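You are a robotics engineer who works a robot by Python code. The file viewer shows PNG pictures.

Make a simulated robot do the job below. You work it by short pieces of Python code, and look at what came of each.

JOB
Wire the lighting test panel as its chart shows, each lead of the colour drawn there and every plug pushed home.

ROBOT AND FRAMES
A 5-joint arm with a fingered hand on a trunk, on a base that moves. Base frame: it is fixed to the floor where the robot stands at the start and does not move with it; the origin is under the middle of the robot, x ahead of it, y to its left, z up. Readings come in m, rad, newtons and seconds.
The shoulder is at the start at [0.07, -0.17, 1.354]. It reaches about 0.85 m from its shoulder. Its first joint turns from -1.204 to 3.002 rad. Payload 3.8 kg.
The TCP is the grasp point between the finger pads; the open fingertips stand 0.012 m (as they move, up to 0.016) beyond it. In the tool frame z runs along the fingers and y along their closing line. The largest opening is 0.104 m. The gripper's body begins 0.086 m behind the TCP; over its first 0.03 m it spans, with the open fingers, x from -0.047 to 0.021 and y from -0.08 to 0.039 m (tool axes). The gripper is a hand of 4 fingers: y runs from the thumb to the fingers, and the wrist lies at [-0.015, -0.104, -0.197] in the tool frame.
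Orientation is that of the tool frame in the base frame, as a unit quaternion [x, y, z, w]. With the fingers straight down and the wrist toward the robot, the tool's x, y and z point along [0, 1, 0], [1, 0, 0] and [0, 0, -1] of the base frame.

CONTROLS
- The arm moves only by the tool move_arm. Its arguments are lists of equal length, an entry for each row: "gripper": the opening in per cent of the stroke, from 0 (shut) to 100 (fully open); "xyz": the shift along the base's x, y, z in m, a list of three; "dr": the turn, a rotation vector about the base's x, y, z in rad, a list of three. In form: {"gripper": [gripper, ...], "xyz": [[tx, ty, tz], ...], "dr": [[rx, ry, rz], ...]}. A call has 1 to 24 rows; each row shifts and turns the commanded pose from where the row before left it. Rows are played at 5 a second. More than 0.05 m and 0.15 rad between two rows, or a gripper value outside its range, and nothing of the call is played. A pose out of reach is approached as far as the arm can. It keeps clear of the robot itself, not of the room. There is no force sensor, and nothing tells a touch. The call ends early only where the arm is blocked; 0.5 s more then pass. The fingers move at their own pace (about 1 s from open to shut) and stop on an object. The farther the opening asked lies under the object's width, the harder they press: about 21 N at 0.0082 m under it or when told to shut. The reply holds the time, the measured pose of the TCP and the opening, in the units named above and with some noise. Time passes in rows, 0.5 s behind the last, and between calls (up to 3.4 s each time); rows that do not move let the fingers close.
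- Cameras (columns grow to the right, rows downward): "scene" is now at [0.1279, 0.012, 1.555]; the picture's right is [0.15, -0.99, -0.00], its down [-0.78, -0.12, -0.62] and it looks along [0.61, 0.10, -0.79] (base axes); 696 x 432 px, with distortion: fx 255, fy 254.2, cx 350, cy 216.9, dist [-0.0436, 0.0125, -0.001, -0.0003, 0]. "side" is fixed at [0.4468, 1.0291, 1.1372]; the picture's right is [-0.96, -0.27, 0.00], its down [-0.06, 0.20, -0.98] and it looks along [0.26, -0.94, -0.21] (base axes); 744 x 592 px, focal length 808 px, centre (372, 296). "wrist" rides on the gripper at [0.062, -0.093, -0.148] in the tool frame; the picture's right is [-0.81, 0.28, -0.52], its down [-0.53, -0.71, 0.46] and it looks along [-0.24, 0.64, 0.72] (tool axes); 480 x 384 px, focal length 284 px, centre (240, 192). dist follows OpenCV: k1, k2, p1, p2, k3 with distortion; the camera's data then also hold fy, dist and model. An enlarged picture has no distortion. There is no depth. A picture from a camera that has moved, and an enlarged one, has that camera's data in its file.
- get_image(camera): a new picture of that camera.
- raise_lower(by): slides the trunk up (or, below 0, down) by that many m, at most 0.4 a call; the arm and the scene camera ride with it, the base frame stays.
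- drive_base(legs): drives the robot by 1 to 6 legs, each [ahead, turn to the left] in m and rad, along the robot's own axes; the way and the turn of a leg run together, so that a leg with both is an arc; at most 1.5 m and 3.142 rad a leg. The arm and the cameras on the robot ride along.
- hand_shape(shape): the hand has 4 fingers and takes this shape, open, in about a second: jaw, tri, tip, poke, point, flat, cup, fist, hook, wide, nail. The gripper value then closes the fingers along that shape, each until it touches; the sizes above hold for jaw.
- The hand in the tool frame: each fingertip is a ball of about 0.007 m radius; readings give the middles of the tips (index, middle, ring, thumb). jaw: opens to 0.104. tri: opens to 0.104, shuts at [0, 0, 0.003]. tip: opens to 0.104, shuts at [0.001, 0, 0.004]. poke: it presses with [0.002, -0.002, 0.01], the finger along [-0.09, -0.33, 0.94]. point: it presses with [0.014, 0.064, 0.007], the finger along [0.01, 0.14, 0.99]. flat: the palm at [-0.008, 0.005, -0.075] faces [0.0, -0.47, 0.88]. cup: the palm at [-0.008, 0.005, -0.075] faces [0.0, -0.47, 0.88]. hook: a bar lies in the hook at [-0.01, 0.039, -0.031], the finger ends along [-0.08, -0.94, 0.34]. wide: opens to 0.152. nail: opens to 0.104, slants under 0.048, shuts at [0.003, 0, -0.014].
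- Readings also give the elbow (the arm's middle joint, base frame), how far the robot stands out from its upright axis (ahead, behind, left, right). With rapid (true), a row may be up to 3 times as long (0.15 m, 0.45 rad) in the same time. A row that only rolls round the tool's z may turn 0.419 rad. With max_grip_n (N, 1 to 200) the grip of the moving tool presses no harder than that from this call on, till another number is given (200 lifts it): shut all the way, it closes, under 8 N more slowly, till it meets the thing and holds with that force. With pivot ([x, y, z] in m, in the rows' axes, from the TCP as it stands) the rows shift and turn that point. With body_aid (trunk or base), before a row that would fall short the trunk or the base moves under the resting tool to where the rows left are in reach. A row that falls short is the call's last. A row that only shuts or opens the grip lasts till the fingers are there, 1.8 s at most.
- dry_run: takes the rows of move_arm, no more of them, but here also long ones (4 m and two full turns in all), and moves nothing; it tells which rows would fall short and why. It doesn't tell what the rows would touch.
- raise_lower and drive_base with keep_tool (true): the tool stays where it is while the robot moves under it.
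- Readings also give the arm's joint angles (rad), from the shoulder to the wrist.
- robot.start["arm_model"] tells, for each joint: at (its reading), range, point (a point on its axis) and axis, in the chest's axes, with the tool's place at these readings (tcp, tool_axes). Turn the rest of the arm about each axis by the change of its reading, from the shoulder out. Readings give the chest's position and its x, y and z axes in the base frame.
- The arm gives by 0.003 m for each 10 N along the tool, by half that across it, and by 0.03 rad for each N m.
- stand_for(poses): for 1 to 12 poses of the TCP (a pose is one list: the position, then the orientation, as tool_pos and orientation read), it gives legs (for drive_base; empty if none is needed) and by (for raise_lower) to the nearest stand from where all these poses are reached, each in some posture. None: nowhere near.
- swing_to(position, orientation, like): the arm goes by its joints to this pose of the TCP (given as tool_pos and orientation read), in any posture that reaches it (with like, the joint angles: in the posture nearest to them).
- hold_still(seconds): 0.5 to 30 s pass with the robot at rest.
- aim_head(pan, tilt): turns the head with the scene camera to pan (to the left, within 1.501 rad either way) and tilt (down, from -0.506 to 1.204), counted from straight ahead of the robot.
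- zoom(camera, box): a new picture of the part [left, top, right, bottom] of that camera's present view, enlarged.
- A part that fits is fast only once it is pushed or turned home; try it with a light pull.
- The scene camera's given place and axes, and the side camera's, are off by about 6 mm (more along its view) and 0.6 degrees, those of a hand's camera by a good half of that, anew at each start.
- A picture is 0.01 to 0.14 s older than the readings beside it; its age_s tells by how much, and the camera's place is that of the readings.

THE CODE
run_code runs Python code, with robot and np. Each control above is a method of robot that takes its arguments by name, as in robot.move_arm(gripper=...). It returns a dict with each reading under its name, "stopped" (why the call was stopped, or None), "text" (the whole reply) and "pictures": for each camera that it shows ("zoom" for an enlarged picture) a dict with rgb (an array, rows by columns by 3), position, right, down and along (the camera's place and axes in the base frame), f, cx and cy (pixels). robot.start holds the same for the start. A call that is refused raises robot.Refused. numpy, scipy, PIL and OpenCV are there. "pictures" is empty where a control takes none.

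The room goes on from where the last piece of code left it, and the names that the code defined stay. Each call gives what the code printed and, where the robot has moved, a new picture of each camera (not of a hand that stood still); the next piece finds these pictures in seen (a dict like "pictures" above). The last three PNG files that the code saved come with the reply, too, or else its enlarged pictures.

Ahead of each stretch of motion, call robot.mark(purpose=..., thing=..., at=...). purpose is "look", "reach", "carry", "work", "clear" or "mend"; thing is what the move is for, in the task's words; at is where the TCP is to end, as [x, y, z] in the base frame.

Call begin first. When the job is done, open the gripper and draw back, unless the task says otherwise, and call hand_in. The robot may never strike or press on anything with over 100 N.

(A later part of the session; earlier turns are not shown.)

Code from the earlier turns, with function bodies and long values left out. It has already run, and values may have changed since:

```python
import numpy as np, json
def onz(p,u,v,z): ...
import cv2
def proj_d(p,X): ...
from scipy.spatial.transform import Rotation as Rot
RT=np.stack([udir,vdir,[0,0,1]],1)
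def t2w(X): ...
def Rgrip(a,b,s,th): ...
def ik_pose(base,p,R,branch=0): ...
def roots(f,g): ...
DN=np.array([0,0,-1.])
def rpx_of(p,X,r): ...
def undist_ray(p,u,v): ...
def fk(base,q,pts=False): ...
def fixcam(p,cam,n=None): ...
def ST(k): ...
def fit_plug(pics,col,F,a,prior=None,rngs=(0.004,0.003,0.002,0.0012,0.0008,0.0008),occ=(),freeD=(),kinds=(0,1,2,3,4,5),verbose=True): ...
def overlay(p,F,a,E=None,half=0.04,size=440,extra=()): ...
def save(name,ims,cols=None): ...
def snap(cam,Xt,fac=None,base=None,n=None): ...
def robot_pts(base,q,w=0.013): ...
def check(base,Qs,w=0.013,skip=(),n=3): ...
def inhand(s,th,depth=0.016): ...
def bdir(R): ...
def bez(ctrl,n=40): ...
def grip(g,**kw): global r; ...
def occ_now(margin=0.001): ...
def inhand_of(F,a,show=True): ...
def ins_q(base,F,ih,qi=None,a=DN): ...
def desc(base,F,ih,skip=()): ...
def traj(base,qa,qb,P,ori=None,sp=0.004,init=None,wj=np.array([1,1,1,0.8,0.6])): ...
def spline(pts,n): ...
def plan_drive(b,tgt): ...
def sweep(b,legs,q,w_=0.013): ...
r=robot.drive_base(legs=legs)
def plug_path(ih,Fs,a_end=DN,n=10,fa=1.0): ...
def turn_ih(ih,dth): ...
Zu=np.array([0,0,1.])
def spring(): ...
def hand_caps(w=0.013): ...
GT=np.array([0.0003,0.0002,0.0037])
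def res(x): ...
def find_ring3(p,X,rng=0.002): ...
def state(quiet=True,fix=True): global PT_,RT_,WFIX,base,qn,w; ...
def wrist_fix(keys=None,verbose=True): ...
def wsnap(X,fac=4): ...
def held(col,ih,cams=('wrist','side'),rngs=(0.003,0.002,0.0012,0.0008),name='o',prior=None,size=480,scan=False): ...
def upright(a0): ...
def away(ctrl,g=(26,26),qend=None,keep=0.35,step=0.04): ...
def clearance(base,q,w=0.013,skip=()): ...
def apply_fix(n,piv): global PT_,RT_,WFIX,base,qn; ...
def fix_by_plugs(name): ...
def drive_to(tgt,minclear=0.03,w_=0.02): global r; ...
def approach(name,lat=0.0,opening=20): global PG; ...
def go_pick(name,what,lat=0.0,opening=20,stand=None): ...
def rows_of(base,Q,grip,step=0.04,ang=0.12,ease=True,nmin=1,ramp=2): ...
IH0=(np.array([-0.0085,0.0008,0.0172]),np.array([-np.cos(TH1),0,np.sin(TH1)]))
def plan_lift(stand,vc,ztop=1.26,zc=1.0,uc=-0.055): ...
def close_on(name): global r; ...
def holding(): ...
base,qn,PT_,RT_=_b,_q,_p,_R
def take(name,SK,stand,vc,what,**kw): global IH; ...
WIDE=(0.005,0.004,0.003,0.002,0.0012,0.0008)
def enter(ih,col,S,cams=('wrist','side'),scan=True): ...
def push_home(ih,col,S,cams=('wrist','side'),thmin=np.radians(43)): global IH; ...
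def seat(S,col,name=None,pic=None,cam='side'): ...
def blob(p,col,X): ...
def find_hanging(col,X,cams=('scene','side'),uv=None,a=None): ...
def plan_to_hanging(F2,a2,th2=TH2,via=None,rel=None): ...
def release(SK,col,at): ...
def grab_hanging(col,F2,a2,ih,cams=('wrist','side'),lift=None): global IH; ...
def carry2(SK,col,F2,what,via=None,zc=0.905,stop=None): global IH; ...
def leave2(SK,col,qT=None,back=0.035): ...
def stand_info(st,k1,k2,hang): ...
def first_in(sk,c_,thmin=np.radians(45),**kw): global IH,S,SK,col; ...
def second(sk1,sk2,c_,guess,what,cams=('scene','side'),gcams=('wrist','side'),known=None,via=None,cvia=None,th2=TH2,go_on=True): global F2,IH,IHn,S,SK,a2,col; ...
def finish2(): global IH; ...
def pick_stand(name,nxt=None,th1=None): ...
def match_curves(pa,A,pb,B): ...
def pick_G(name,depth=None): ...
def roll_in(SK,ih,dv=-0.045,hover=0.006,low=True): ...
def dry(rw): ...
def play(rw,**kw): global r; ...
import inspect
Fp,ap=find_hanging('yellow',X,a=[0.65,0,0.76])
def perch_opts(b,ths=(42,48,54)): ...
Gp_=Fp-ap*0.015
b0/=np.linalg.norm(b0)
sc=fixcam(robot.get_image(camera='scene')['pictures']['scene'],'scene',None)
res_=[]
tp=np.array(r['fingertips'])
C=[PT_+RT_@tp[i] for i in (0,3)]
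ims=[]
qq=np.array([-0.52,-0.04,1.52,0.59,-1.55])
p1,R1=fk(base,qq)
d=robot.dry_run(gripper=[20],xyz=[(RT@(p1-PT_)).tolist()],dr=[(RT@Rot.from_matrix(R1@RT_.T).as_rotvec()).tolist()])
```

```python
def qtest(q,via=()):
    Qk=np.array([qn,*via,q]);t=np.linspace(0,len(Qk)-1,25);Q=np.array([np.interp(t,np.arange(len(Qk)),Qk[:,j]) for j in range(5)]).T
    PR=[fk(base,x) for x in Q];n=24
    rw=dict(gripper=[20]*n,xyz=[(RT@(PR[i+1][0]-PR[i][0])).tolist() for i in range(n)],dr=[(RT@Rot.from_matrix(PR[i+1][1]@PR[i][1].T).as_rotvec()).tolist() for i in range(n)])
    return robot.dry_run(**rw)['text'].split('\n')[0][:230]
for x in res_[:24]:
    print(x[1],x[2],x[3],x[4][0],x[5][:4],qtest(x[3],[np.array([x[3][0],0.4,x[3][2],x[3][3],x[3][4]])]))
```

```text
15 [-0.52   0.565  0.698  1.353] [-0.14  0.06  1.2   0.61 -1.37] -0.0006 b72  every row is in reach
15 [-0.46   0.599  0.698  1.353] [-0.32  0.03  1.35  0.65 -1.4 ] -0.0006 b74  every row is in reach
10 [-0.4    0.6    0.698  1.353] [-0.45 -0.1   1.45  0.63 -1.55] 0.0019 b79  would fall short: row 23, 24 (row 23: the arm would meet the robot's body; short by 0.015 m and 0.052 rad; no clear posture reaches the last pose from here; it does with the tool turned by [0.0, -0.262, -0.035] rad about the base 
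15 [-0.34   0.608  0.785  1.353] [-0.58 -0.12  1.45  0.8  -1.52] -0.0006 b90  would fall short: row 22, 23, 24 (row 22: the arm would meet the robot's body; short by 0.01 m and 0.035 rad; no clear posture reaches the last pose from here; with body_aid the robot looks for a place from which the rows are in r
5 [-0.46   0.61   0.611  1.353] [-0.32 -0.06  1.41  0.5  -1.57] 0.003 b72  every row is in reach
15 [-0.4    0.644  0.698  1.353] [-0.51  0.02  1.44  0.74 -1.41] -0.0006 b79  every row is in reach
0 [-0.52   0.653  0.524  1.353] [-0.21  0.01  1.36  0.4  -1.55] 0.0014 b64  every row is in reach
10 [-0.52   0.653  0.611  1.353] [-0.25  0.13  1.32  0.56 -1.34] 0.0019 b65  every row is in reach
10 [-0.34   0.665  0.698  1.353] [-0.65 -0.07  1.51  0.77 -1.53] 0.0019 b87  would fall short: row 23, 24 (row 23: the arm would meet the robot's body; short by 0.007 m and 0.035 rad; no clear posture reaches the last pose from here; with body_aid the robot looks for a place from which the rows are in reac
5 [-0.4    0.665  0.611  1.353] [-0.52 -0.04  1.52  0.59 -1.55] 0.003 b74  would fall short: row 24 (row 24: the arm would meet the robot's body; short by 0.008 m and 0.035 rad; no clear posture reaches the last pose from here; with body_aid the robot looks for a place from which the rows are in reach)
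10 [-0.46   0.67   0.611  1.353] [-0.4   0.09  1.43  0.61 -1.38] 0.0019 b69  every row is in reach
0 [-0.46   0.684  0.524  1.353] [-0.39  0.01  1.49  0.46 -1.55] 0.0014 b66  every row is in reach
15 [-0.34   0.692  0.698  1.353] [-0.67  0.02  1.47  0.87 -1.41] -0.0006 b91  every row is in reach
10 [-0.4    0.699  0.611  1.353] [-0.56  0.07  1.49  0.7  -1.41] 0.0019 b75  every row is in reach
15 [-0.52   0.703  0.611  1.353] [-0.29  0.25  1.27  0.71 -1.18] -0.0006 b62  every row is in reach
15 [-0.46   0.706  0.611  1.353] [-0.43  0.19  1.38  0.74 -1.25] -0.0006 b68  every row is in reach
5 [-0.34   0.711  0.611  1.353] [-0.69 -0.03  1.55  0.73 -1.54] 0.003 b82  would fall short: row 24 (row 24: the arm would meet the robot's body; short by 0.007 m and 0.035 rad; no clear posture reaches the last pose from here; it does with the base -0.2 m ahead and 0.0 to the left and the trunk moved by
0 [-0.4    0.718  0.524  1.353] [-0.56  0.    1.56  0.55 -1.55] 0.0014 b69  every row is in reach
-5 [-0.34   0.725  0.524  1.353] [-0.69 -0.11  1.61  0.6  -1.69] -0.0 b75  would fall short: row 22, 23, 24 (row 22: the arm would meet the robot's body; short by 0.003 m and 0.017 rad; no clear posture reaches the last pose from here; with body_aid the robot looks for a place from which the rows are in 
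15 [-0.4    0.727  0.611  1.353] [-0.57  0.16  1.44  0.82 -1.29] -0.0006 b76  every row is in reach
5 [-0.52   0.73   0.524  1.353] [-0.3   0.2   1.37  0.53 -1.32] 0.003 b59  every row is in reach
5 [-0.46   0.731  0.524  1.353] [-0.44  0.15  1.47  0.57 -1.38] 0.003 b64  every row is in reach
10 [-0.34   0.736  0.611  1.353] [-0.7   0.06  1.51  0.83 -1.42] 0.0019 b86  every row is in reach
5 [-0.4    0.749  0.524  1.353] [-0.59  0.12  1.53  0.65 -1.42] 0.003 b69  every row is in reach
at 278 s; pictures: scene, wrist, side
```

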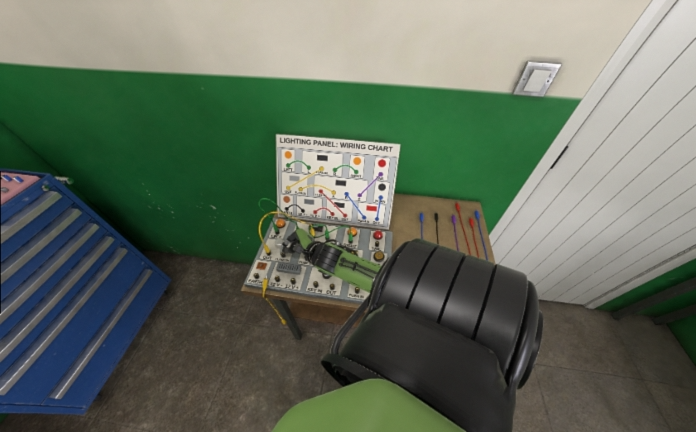

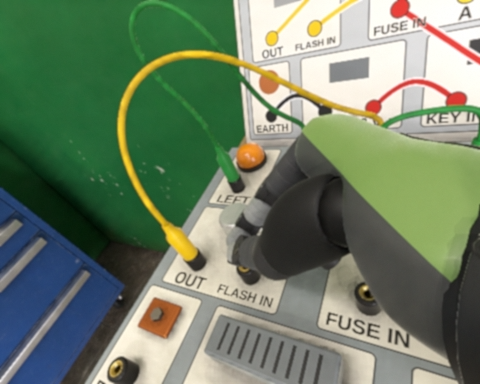

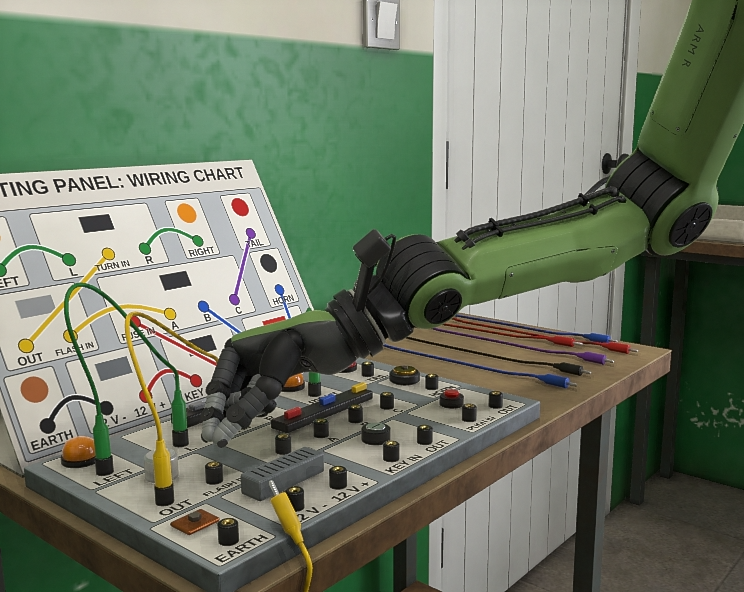

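```python
EXTRA={'perched':([Fp+ap*0.013,Fp-ap*0.04],0.0065),'hcord':([Fp-ap*0.04,[-0.012,0.725,0.812],[-0.012,0.725,0.54]],0.004),
 'gloop':([[0.212,0.569,0.90],[0.19,0.594,0.935],[0.14,0.60,0.93],[0.132,0.578,0.925],[0.15,0.545,0.93],[0.175,0.518,0.94],[0.212,0.489,0.90]],0.003)}
if '_clear1' not in globals(): _clear1=clearance
def clearance(base,q,w=0.013,skip=()):
    o=_clear1(base,q,w,skip)
    if EXTRA:
        P,Rr,Nm=robot_pts(base,q,w)
        for k,(pts,rad) in EXTRA.items():
            if k in skip: continue
            pts=np.array(pts,float);A_=pts[:-1];D=pts[1:]-A_;t=np.clip(np.einsum('ijk,jk->ij',P[:,None]-A_,D)/(D*D).sum(1),0,1)
            d=np.linalg.norm(P[:,None]-A_-t[...,None]*D,axis=2).min(1)-rad-Rr;i=int(np.argmin(d));o.append((round(float(d[i]),4),k,Nm[i]))
    return sorted(o)
STP=np.array([-0.465,0.685,np.radians(33.5),base[3]])
ihp=inhand(-1,np.radians(44),0.015)
qg=ins_q(STP,Fp,ihp,qi=np.array([-0.4,0.1,1.43,0.6,-1.4]),a=ap);pg,Rg=fk(STP,qg);print(qg.round(2),Rg.round(2),clearance(STP,qg,0.021)[:4])
qd=np.array([-0.5,0.2,1.95,0.15,-1.3])
for q in (qd,np.array([-0.55,0.2,2.05,0.,-1.3]),np.array([-0.45,0.2,2.05,-0.1,-1.3])):
    print(q,'now',fk(base,q)[0].round(3),'there',fk(STP,q)[0].round(3),fk(STP,q)[1][:,2].round(2),qtest(q))
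    o=sweep(base,plan_drive(base,STP),q,0.02)
```

```text
[-0.39  0.1   1.39  0.64 -1.41] [[ 0.02  0.01  1.  ]
 [ 0.1   0.99 -0.01]
 [-0.99  0.1   0.02]] [(0.0014, 'panel', 'thumb'), (0.0026, 'perched', 'index'), (0.0096, '12-', 'thumb'), (0.0151, 'EARTH', 'index')]
[-0.5   0.2   1.95  0.15 -1.3 ] now [0.006 0.661 0.968] there [0.028 0.732 0.968] [ 1.    0.04 -0.04] every row is in reach
legs [[0.053, 0.815], [0.247, 0.0], [0.053, -1.379]] max base u -0.38 hand u -0.431 0.028 clear (0.0788, 'perched', 'thumb')
[-0.55  0.2   2.05  0.   -1.3 ] now [-0.003  0.649  0.967] there [0.013 0.726 0.967] [ 0.99  0.03 -0.12] every row is in reach
legs [[0.053, 0.815], [0.247, 0.0], [0.053, -1.379]] max base u -0.38 hand u -0.429 0.013 clear (0.0803, 'perched', 'thumb')
[-0.45  0.2   2.05 -0.1  -1.3 ] now [0.014 0.678 0.982] there [0.044 0.741 0.982] [ 0.99  0.01 -0.12] every row is in reach
legs [[0.053, 0.815], [0.247, 0.0], [0.053, -1.379]] max base u -0.38 hand u -0.438 0.044 clear (0.0932, 'perched', 'thumb')
at 278 s; pictures: scene, wrist, side
```

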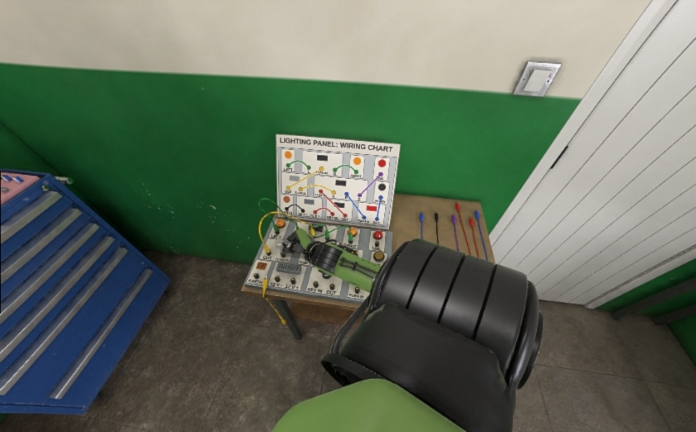

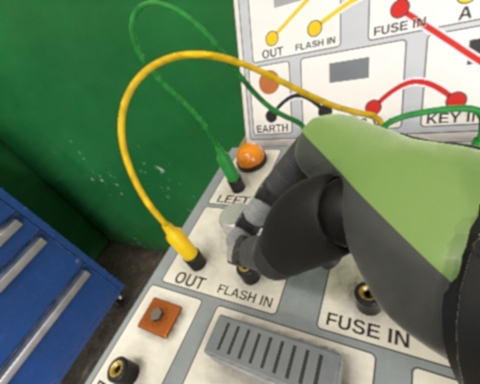

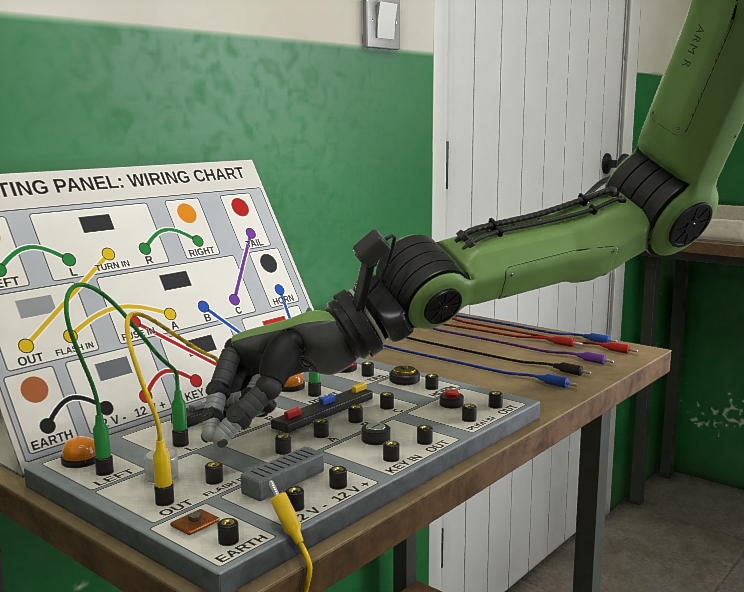

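```python
qd=np.array([-0.58,0.2,2.05,0.05,-1.3]);pd_=fk(base,qd);pd_=pd_[0]+pd_[1]@GT
rw,Qs=away([[0.113,0.69,0.896],[0.07,0.672,0.925],[0.025,0.655,0.952],pd_],g=(0,28),qend=qd,keep=0.25)
c=check(base,Qs[1:],0.028,n=5);print(c,Qs.min(0).round(2),Qs.max(0).round(2),dry(rw))
assert c[0][0]>0.006
robot.mark(purpose='mend',thing='yellow lead that slipped onto the panel edge',at=t2w(Fp-ap*0.015).round(3).tolist())
play(rw);state(False);drive_to(STP,w_=0.028)
Fp0,ap0=Fp,ap
Fp,ap=find_hanging('yellow',Fp-ap*0.015,cams=('side','wrist'),uv=1,a=ap);print((Fp-Fp0)*1e3)
```

```text
25 [(-0.0138, 'gloop', 'palm', 2), (0.0164, 'can', 'index', 0), (0.0193, 'FLASH', 'index', 0)]
[(-0.0138, 'gloop', 'palm', 1), (0.0271, 'battery', 'thumb', 0), (0.0297, 'can', 'index', 0), (0.03, 'FLASH', 'index', 0), (0.0436, 'OUTF', 'index', 2)] [-0.58  0.2   1.66 -0.49 -1.3 ] [-0.19  0.56  2.06  0.05  1.72] None
Traceback (most recent call last):
  File "code94", line 4, in <module>
    assert c[0][0]>0.006
           ^^^^^^^^^^^^^
AssertionError
at 278 s; pictures: scene, wrist, side
```

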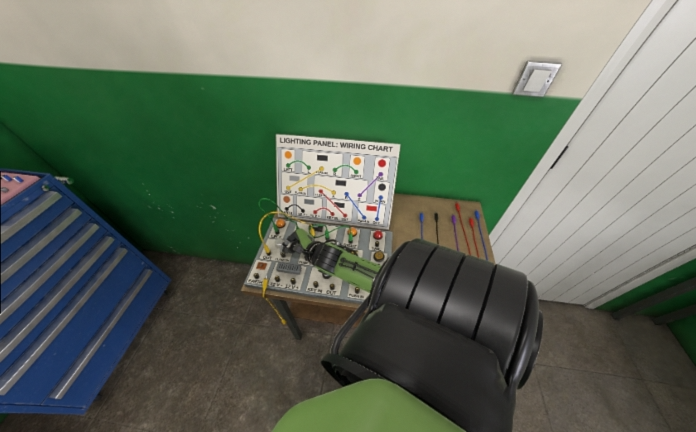

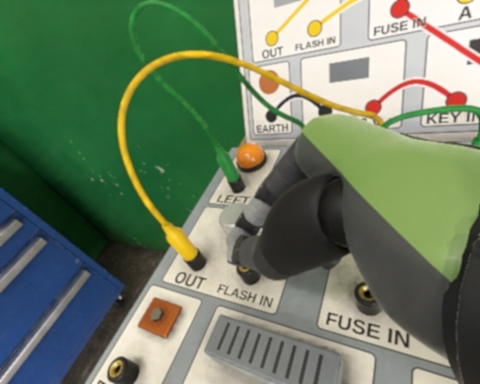

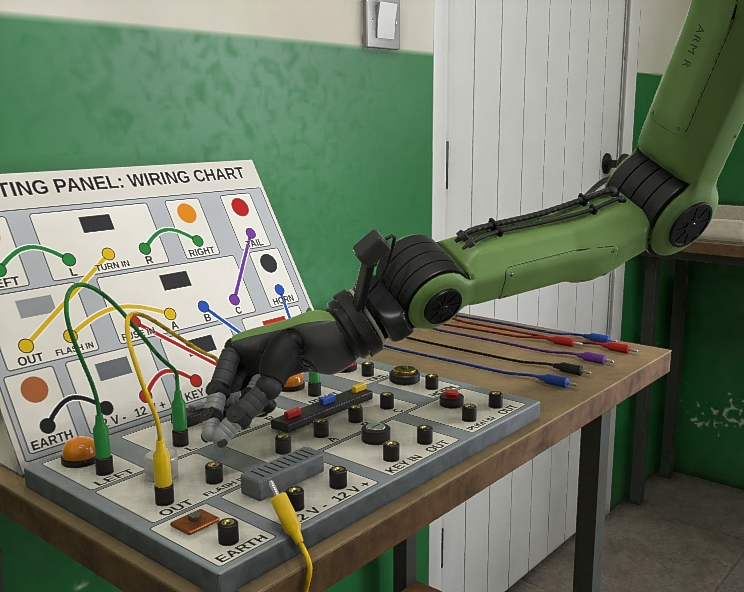

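```python
rw,Qs=away([[0.11,0.692,0.893],[0.07,0.675,0.918],[0.025,0.655,0.948],pd_],g=(0,28),qend=qd,keep=0.25)
c=check(base,Qs[1:],0.028,skip=('gloop',),n=5);print(c)
assert c[0][0]>0.006
robot.mark(purpose='mend',thing='yellow lead that slipped onto the panel edge',at=t2w(Fp-ap*0.015).round(3).tolist())
play(rw);state(False);drive_to(STP,w_=0.028)
Fp0,ap0=Fp,ap
Fp,ap=find_hanging('yellow',Fp-ap*0.015,cams=('side','wrist'),uv=1,a=ap);print((Fp-Fp0)*1e3)
```

```text
25 [(-0.0122, 'gloop', 'palm', 2), (0.0164, 'can', 'index', 0), (0.0193, 'FLASH', 'index', 0)]
[(0.0246, 'battery', 'thumb', 0), (0.028, 'FLASH', 'index', 0), (0.0291, 'can', 'index', 0), (0.0354, 'FUSE', 'ring', 0), (0.0395, 'OUTF', 'index', 1)]
t 283.2 base [-0.3847  0.3575  1.1487  1.3544] q [-0.578  0.197  2.051  0.042 -1.306] pinch [-0.0055  0.6425  0.9677] w 0.0301 tips [0.0002, 0.021, 0.0038] [0.0001, -0.0214, 0.0032]
legs [[0.053, 0.817], [0.248, 0.0], [0.053, -1.381]] max base u -0.379 hand u -0.428 0.004 clear (0.0844, 'perched', 'thumb')
  landed [-0.4611  0.6905  0.5559  1.3541] wanted [-0.465   0.685   0.5847  1.353 ] None
hanging F [0.0267 0.7171 0.8627] a [ 0.6819 -0.0837  0.7267] [63, 52]
[ 0.5739 -0.5102 -0.3683]
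at 290 s; pictures: scene, wrist, side, o.png
```

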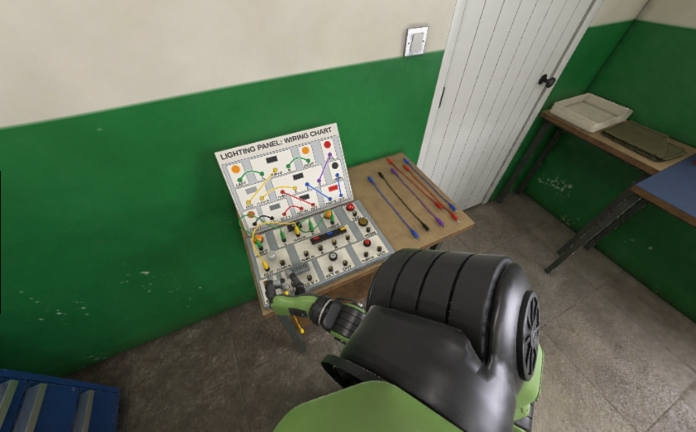

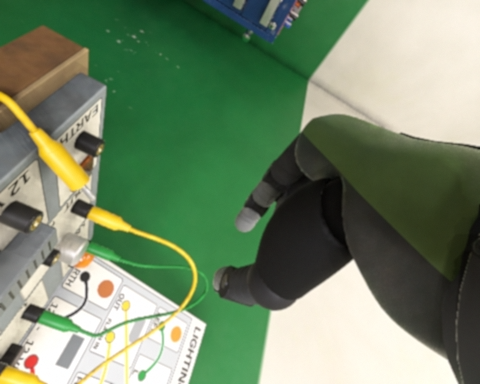

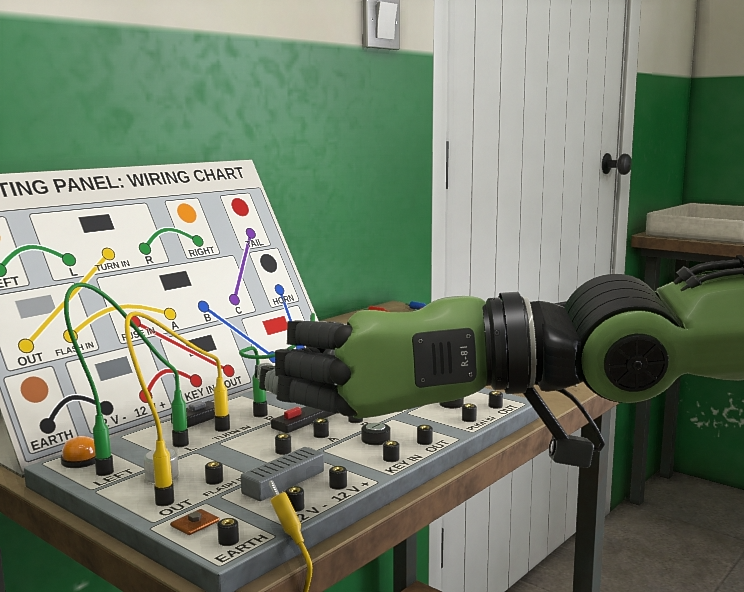

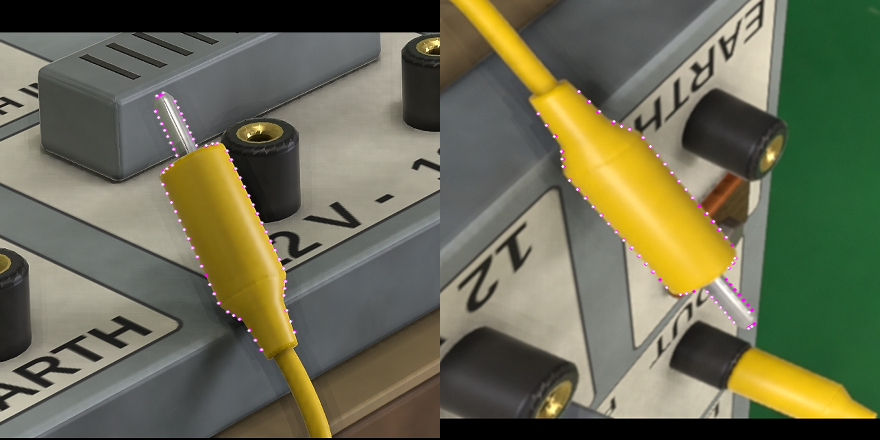

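```python
Fp=0.5*(Fp+Fp0);ap=(ap+ap0)/np.linalg.norm(ap+ap0)
qg=ins_q(base,Fp,ihp,qi=np.array([-0.4,0.1,1.43,0.6,-1.4]),a=ap);pg,Rg=fk(base,qg);b2=Rg[:,2]-ap*(Rg[:,2]@ap);b2/=np.linalg.norm(b2);print(qg.round(2),Rg.round(2),b2,clearance(base,qg,0.022)[:4])
qp=ins_q(base,Fp-0.02*b2,ihp,qi=qg,a=ap);pe=fk(base,qp);pe=pe[0]+pe[1]@GT;G0=PT_+RT_@GT
P=bez([G0,0.5*(G0+pe)+[-0.012,0,0],pe-b2*0.02,pe],10)
Q=traj(base,qn,qp,P,sp=0.003);rw,Qs=rows_of(base,Q,(28,23),step=0.025,ang=0.12);c=check(base,Qs,0.023,n=4);print(len(Qs),c,Qs[:,1].min());assert c[0][0]>0.004
play(rw);state(False)
def relook():
    ps=[wsnap(Fp-ap*0.01,3),snap('side',Fp-ap*0.01)];F0,a0=Fp,ap
    F,a,E=fit_plug(ps,'yellow',Fp,ap,occ=occ_now(0.001),prior=lambda F,a:np.concatenate([(F-F0)/0.001,(a-a0)/0.015]),rngs=WIDE)
    ims=[overlay(p,F,a,e,size=520,half=0.045) for p,e in zip(ps,E)];save('o',ims);print('moved',((F-F0)*1e3).round(1),[len(e) for e in E]);inhand_of(F,a);return F,a
Fq,aq=relook()
```

```text
[-0.39  0.07  1.42  0.59 -1.47] [[ 0.02  0.06  1.  ]
 [ 0.06  1.   -0.06]
 [-1.    0.06  0.01]] [ 0.7303 -0.0033 -0.6831] [(0.0018, 'panel', 'index'), (0.0029, 'perched', 'index'), (0.0098, '12-', 'thumb'), (0.0142, 'EARTH', 'index')]
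8 [(0.0118, 'perched', 'index', 7), (0.0176, 'panel', 'thumb', 7), (0.0248, 'hcord', 'index', 7), (0.0253, '12-', 'thumb', 7)] 0.04722133418276526
t 292.2 base [-0.4603  0.6906  0.5572  1.354 ] q [-0.45   0.052  1.511  0.552 -1.489] pinch [0.0018 0.7186 0.8645] w 0.0253 tips [0.0001, 0.019, 0.0038] [-0.0005, -0.0203, 0.0035]
fit F [0.0265 0.7173 0.863 ] a [ 0.6832 -0.0764  0.7262] n [35, 29] inl [26, 29] sd mm [0.06 0.05 0.05] deg [0.2 0.2] {}
moved [ 0.1 -0.1  0.1] [35, 29]
in hand: F [0.0021 0.0005 0.0284] a [-0.7187  0.0058  0.6953] theta 44.1 depth mm 15.6 off mm [13.5  1.  13.9]
at 292 s; pictures: scene, wrist, side, o.png
```

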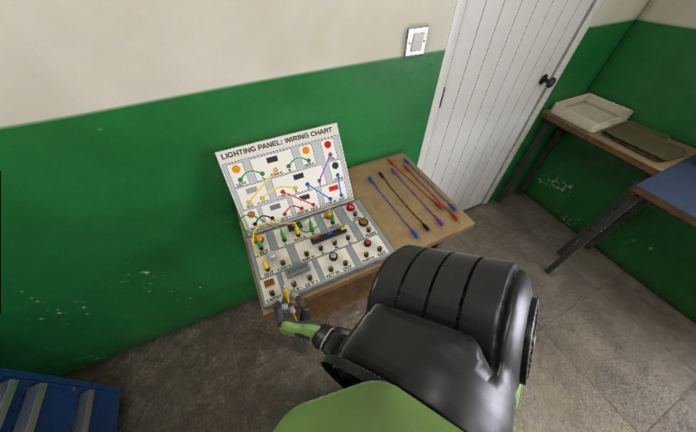

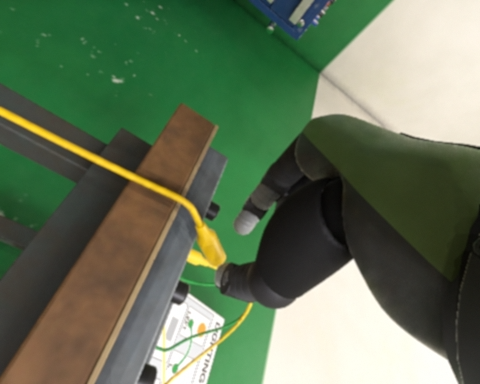

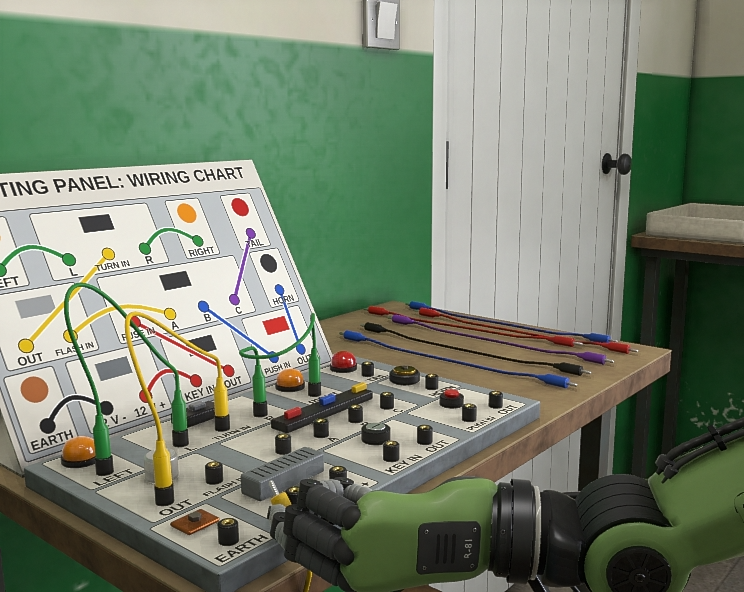

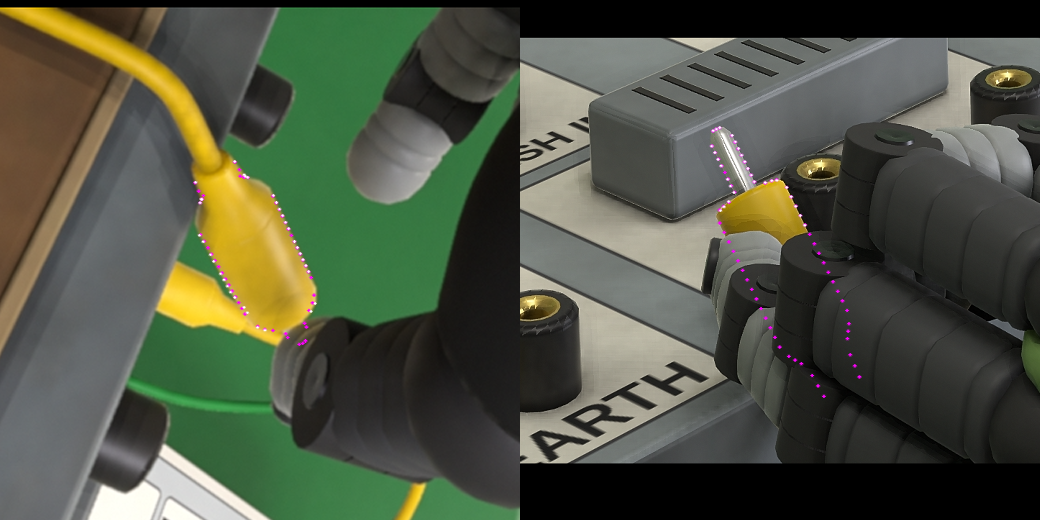

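```python
Fp,ap=Fq,aq
ihq=(ihp[0]+np.array([-0.0003,-0.0004,-0.0003]),ihp[1])   # plug a little toward the palm, mid between the open tips
Q=plug_path(ihq,[Fp],ap,n=6);rw,Qs=rows_of(base,Q,23,step=0.006,nmin=4);c=check(base,Qs,0.023,n=4);print(c);assert c[0][0]>0.0003
play(rw);state(False)
Fq,aq=relook();ih_=inhand_of(Fq,aq,False);tp=np.array(r['fingertips']);m=(tp[0]+tp[3])/2;off=(ih_[0]-m)-((ih_[0]-m)@ih_[1])*ih_[1]
if np.linalg.norm(Fq-Fp)<0.0025 and np.linalg.norm(off)<0.002:
    grip(0);state(False);holding();IH=(RT_.T@(Fq-PT_)*[1,0,1],RT_.T@aq);print(IH)
    save('o1',[overlay(wsnap(Fq-aq*0.01,3),Fq,aq,size=500,half=0.045),overlay(snap('side',Fq-aq*0.01),Fq,aq,size=500,half=0.045)])
```

```text
[(0.0014, 'panel', 'index', 5), (0.0036, 'perched', 'index', 4), (0.0094, '12-', 'thumb', 5), (0.0134, 'EARTH', 'index', 5)]
  wrist fix mm [-0.9  0.1 -0. ] [] rms None
t 293.7 base [-0.4593  0.6907  0.5571  1.3545] q [-0.397  0.07   1.431  0.579 -1.47 ] pinch [0.0174 0.719  0.853 ] w 0.0253 tips [0.0001, 0.019, 0.0038] [-0.0005, -0.0203, 0.0035]
fit F [0.027  0.717  0.8627] a [ 0.6865 -0.0851  0.7221] n [23, 28] inl [17, 28] sd mm [0.07 0.06 0.06] deg [0.3 0.3] {}
moved [ 0.5 -0.4 -0.3] [23, 28]
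in hand: F [-0.0093 -0.0008  0.0135] a [-0.7161 -0.0064  0.698 ] theta 44.3 depth mm 13.4 off mm [ 0.5 -0.1  0.5]
  wrist fix mm [-0.8  0.2  0. ] [] rms None
t 295.2 base [-0.4596  0.6904  0.5571  1.3544] q [-0.396  0.07   1.431  0.578 -1.47 ] pinch [0.0177 0.7191 0.8531] w 0.0086 tips [0.002, 0.008, 0.0047] [-0.001, -0.0131, 0.0018]
(array([-0.0092, -0.    ,  0.0132]), array([-0.716 , -0.0063,  0.6981]))
at 295 s; pictures: scene, wrist, side, o.png, o1.png
```

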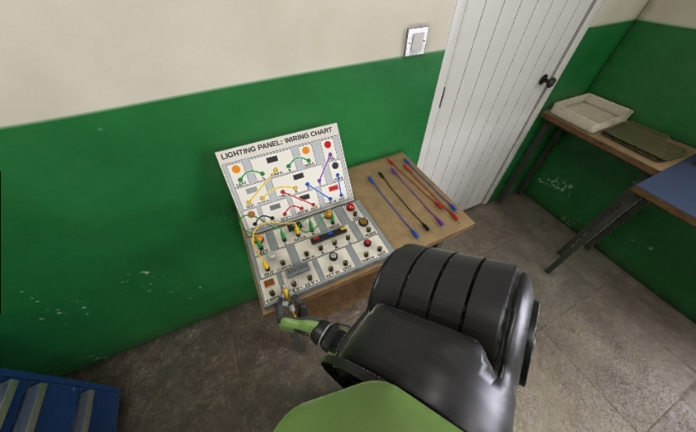

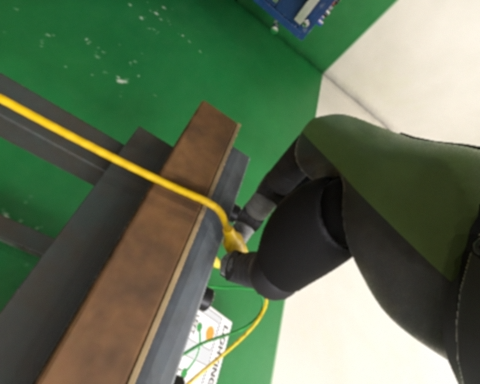

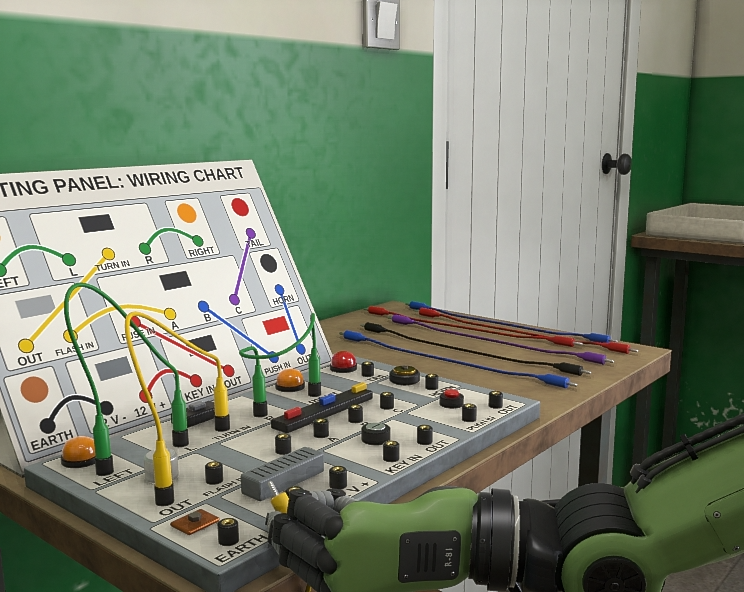

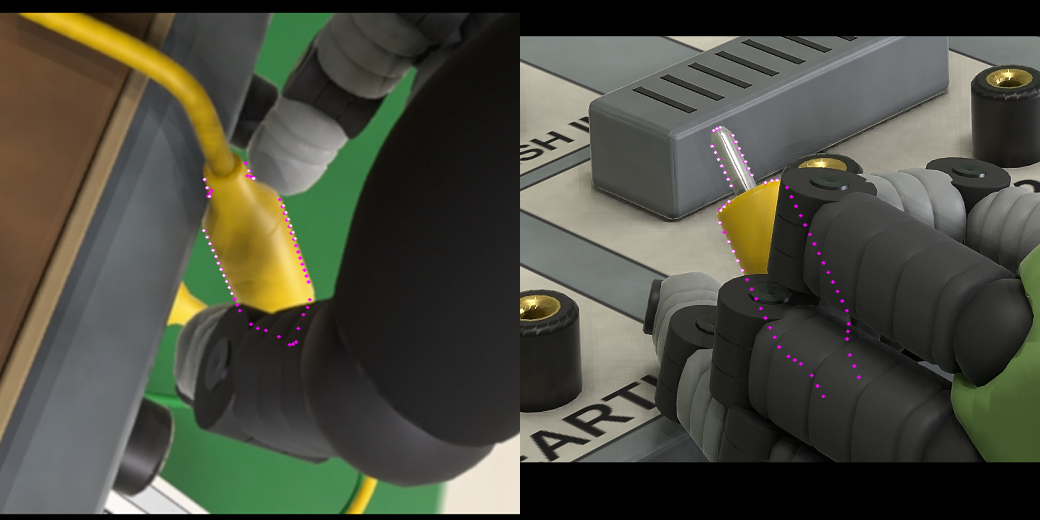

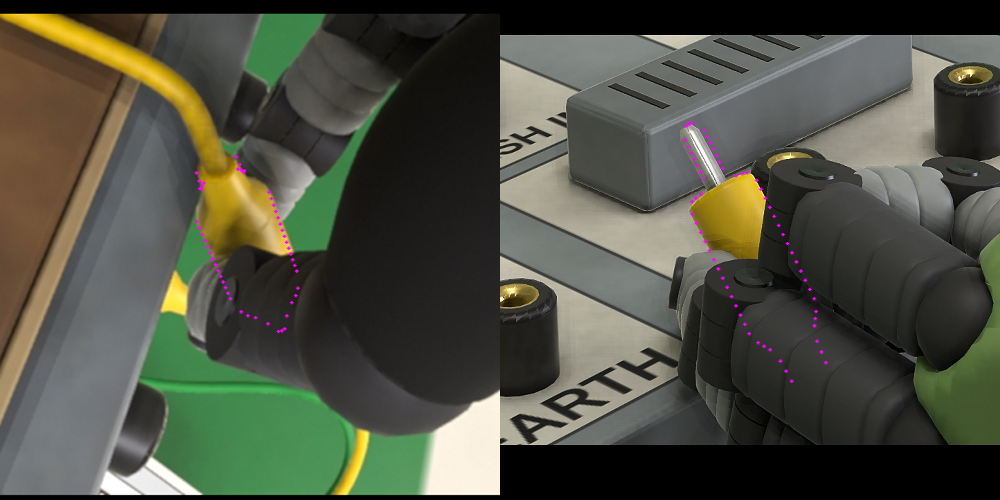

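```python
r=robot.hold_still(seconds=0.5);state(False)
F=PT_+RT_@IH[0];a=RT_@IH[1];tp=np.array(r['fingertips']);C=[PT_+RT_@tp[i] for i in (0,3)]
ps=[wsnap(F-a*0.01,4),snap('side',F-a*0.01),snap('scene',F-a*0.01)]
F,a,E=fit_plug(ps[:2],'yellow',F,a,occ=occ_now(-0.001),rngs=WIDE);inhand_of(F,a)
ims=[]
for p in ps:
    p=dict(p);im=p['rgb'].copy()
    for c in C:
        uv=proj_d(p,c);s=rpx_of(p,c,1)
        for t in np.linspace(0,2*np.pi,24,endpoint=False): cv2.circle(im,(int(round(uv[0]+0.007*s*np.cos(t))),int(round(uv[1]+0.007*s*np.sin(t)))),0 if s<2500 else 1,(0,255,255),-1)
    p['rgb']=im;ims.append(overlay(p,F,a,size=520,half=0.035))
save('o',ims)
```

```text
wrist fix mm [-1.   0.1 -0. ] [] rms None
t 295.7 base [-0.4592  0.6906  0.5572  1.3546] q [-0.397  0.07   1.431  0.578 -1.47 ] pinch [0.0176 0.719  0.8531] w 0.0082 tips [0.0025, 0.0092, 0.0042] [-0.001, -0.0131, 0.0018]
fit F [0.0265 0.7176 0.8627] a [ 0.6954 -0.0325  0.7179] n [19, 28] inl [18, 28] sd mm [0.1  0.09 0.08] deg [0.3 0.4] {}
in hand: F [-0.0093 -0.0002  0.0128] a [-0.7093  0.0461  0.7034] theta 44.8 depth mm 14.1 off mm [-0.   1.1 -0.1]
at 296 s; pictures: scene, wrist, side, o.png
```

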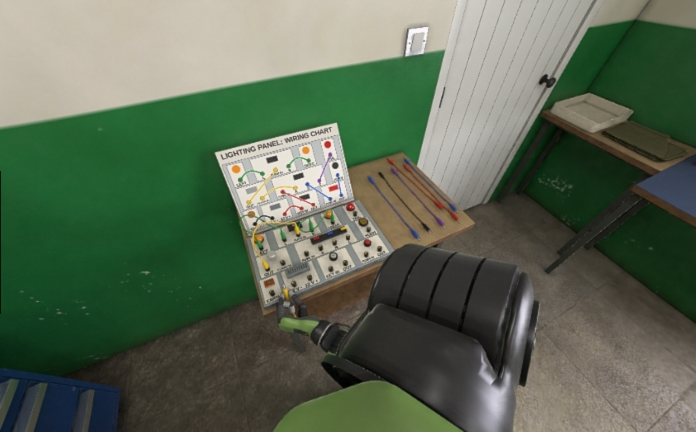

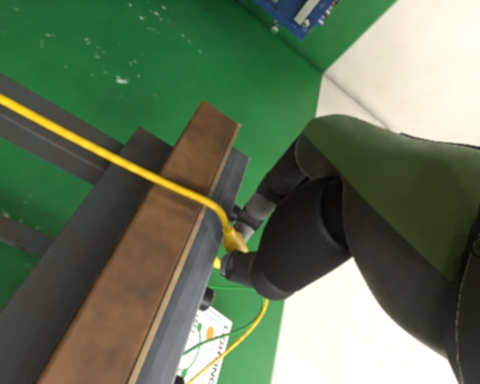

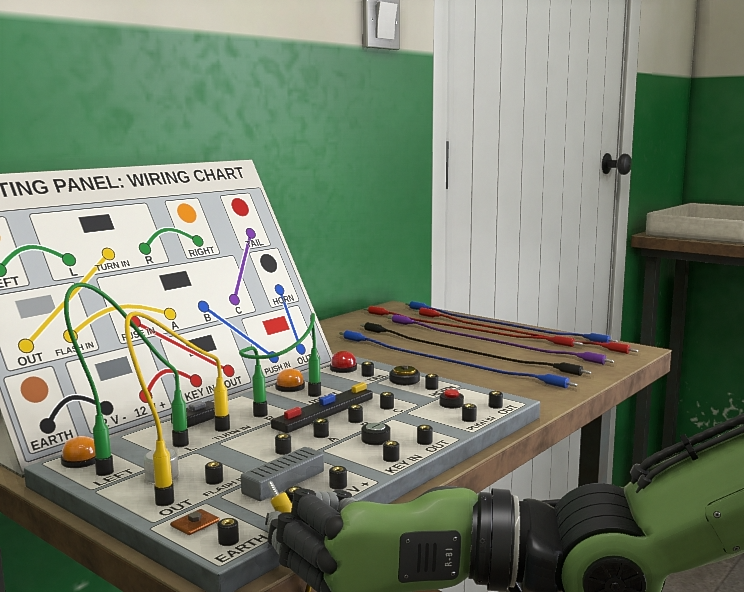

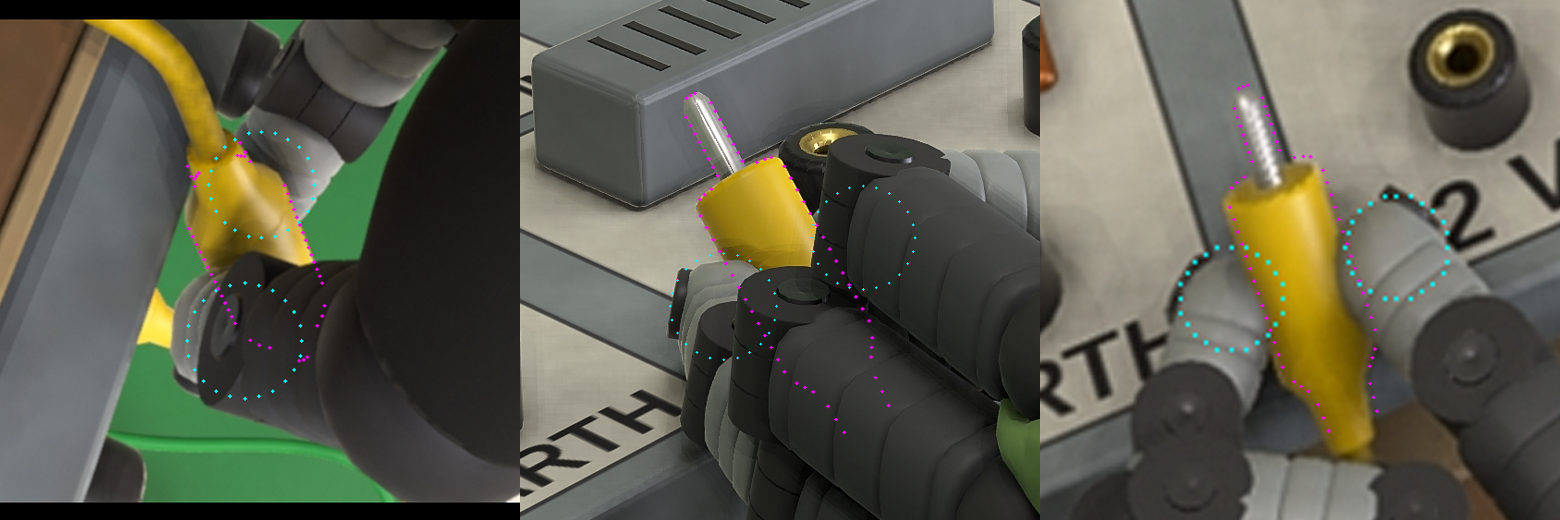

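```python
EXTRA.pop('perched');EXTRA.pop('hcord');gl=EXTRA.pop('gloop')
IH=inhand_of(F,a);at=IH[1]*[1,0.5,1];IH=(IH[0],at/np.linalg.norm(at))
SK='FLASH';S=ST(SK);col='yellow'
i2=turn_ih(IH,-0.06);qh=ins_q(base,S+Zu*(0.013+0.0065),i2);ph_,Rh=fk(base,qh);pe=ph_+Rh@GT;G0=PT_+RT_@GT;R0_=RT_.copy()
P=spline([G0,G0+[0.002,0,0.025],[0.026,0.712,0.915],[0.05,0.703,0.937],[0.08,0.697,0.93],[pe[0]-0.018,pe[1]-0.003,0.907],pe],18)
Q=traj(base,qn,qh,P,lambda f,R:(R@i2[1]-DN)*max(0,f-0.55)*12+Rot.from_matrix(R@R0_.T).as_rotvec()/0.05*max(0,1-f/0.22)**2,sp=0.004)
rw,Qs=rows_of(base,Q,0,step=0.02,ang=0.148);c=check(base,Qs[1:],skip=(SK,),n=4);print(len(Qs),c,'b',bdir(Rh),Qs.min(0).round(2),Qs.max(0).round(2))
for q in Qs[::3]:
    p,R=fk(base,q);print((p+R@GT).round(3),(R@IH[1]).round(2),q.round(2))
print(dry(rw))
```

```text
in hand: F [-0.0093 -0.0002  0.0128] a [-0.7093  0.0461  0.7034] theta 44.8 depth mm 14.1 off mm [-0.   1.1 -0.1]
25 [(0.0097, 'panel', 'index', 0), (0.0112, '12-', 'thumb', 0), (0.0167, 'EARTH', 'index', 0), (0.0264, 'can', 'index', 23)] b 66.3582070872703 [-0.52  0.07  1.43 -0.59 -1.47] [-0.23  0.62  1.94  0.58  1.66]
[0.018 0.719 0.853] [ 0.69 -0.06  0.72] [-0.4   0.07  1.43  0.58 -1.47]
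[0.02  0.718 0.883] [ 0.79 -0.15  0.6 ] [-0.46  0.11  1.63  0.43 -1.21]
[0.022 0.715 0.904] [ 0.92 -0.24  0.31] [-0.5   0.23  1.77  0.33 -0.69]
[0.031 0.71  0.923] [ 0.98 -0.21 -0.06] [-0.52  0.41  1.87  0.2  -0.13]
[0.046 0.704 0.936] [ 0.88 -0.18 -0.44] [-0.5   0.56  1.93  0.04  0.42]
[0.063 0.7   0.937] [ 0.66 -0.16 -0.74] [-0.46  0.62  1.94 -0.13  0.89]
[0.078 0.697 0.931] [ 0.38 -0.09 -0.92] [-0.42  0.61  1.92 -0.28  1.28]
[0.098 0.696 0.916] [ 0.13  0.05 -0.99] [-0.35  0.54  1.89 -0.46  1.61]
[0.126 0.699 0.887] [ 0.03  0.05 -1.  ] [-0.23  0.45  1.78 -0.59  1.63]
None
at 296 s; pictures: scene, wrist, side
```

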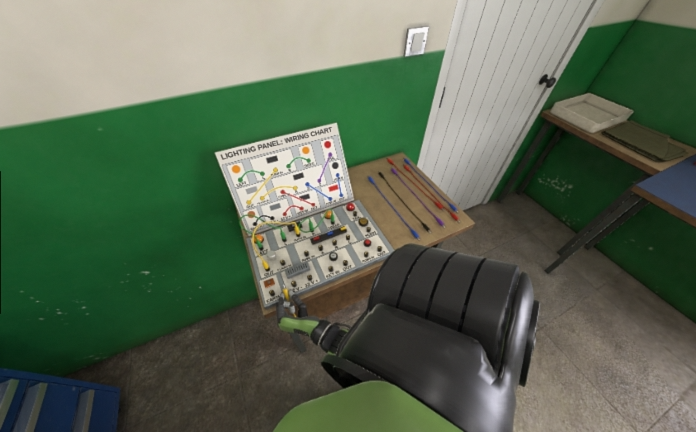

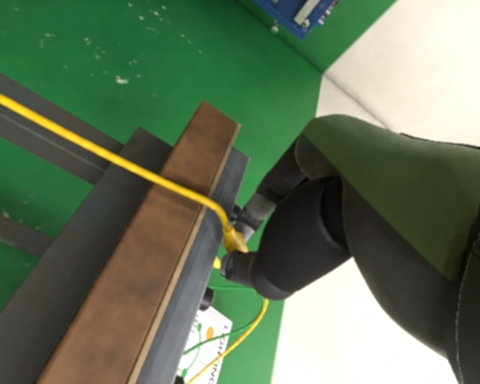

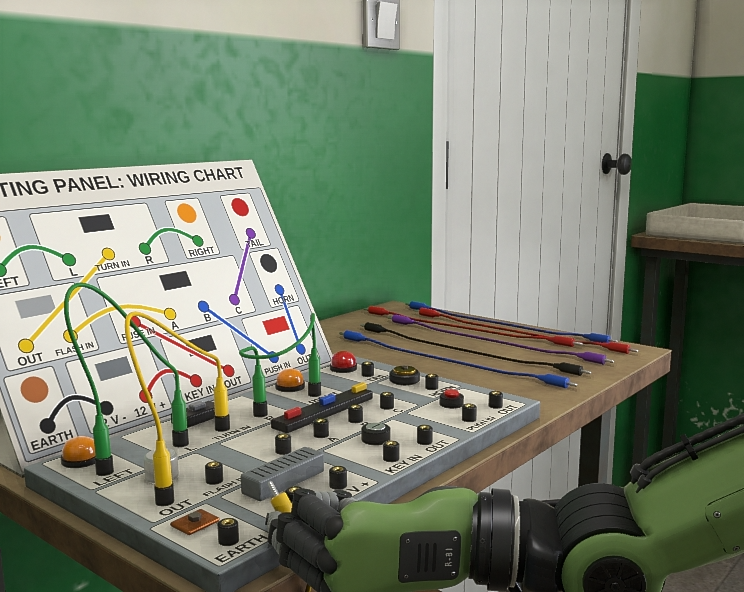

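```python
robot.mark(purpose='carry',thing='yellow lead, first plug to FLASH IN',at=t2w(S+[0,0,0.02]).round(3).tolist())
play(rw);state(False);holding();IH,ok=enter(i2,col,S)
if ok: ok=push_home(IH,col,S,thmin=np.radians(43));print('home',ok)
```

```text
wrist fix mm [-0.1 -0.6 -0. ] [] rms None
t 300.9 base [-0.4601  0.6908  0.5572  1.3538] q [-0.229  0.45   1.775 -0.588  1.625] pinch [0.1254 0.7007 0.8868] w 0.0083 tips [0.0025, 0.0092, 0.0042] [0.0008, -0.0136, 0.0015]
  n [18, 45] in hand: F [-0.0097 -0.0016  0.0143] a [-0.7159 -0.0442  0.6968] theta 44.2 depth mm 16.1 off mm [0.2 1.4 0.2]
tip - socket mm [-1.3   4.49  5.03] tilt deg [-2.1  4.1]
  clear [(0.026, 'can', 'index', 1), (0.0286, 'battery', 'thumb', 1)]
  t 301.7 off plan mm [ 0.74 -0.75 -0.8 ] mrad [-3.6  1.8 -1.6] tips [0.0025, 0.0092, 0.0042] [0.0026, -0.0131, 0.002]
  n [15, 41] in hand: F [-0.01   -0.0022  0.0143] a [-0.7119 -0.0494  0.7005] theta 44.5 depth mm 16.8 off mm [-0.6  0.6 -0.6]
tip - socket mm [-0.02 -0.73  2.  ] tilt deg [-0.9  1.4]
  clear [(0.0221, 'can', 'index', 3), (0.0222, 'battery', 'thumb', 3)]
  t 302.8 off plan mm [-0.94 -0.59  1.18] mrad [ 3.   0.  -0.7] tips [0.0025, 0.0092, 0.0042] [0.0013, -0.0122, 0.0026]
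  n [17, 40] in hand: F [-0.0095 -0.0008  0.0144] a [-0.7076 -0.01    0.7065] theta 45.0 depth mm 15.9 off mm [-0.2  0.8 -0.2]
tip - socket mm [ 0.99 -0.72 -3.  ] tilt deg [1.4 1.1]
entered
  clear [(0.0121, 'battery', 'thumb', 3), (0.0155, 'FUSE', 'ring', 3)]
  t 303.9 off plan mm [0.15 1.2  4.8 ] mrad [ 5.2 -8.6  2.7] tips [0.0025, 0.0092, 0.0042] [0.0026, -0.0124, 0.002]
  n [20, 31] in hand: F [-0.0089  0.0005  0.0141] a [-0.7169  0.0283  0.6966] theta 44.2 depth mm 16.0 off mm [-0.   1.6 -0.1]
tip - socket mm [ 0.82 -0.61 -9.54] tilt deg [ 2.2 -1.3]
  clear [(0.0109, 'battery', 'thumb', 3), (0.0142, 'FUSE', 'ring', 3)]
  t 304.9 off plan mm [0.36 1.01 2.45] mrad [ 2.8 -0.4 -0.9] tips [0.0025, 0.0092, 0.0042] [0.0026, -0.0124, 0.002]
  spring mm [-0.6 -2.4 -8.2]
  seat gap mm -0.11 tilt [0.1 0.5] n 28 rim 3
  clear [(0.0169, 'battery', 'thumb', 0), (0.0199, 'can', 'index', 0)]
  t 305.8 off plan mm [  0.51  -2.74 -10.82] mrad [-12.   11.6  -1.6] tips [0.0025, 0.0092, 0.0042] [0.0007, -0.0125, 0.0015]
  spring mm [-1.1  0.8  2.8]
  seat gap mm -0.13 tilt [-0.3  1.1] n 27 rim 3
home True
at 306 s; pictures: scene, wrist, side, o.png, o1.png
```

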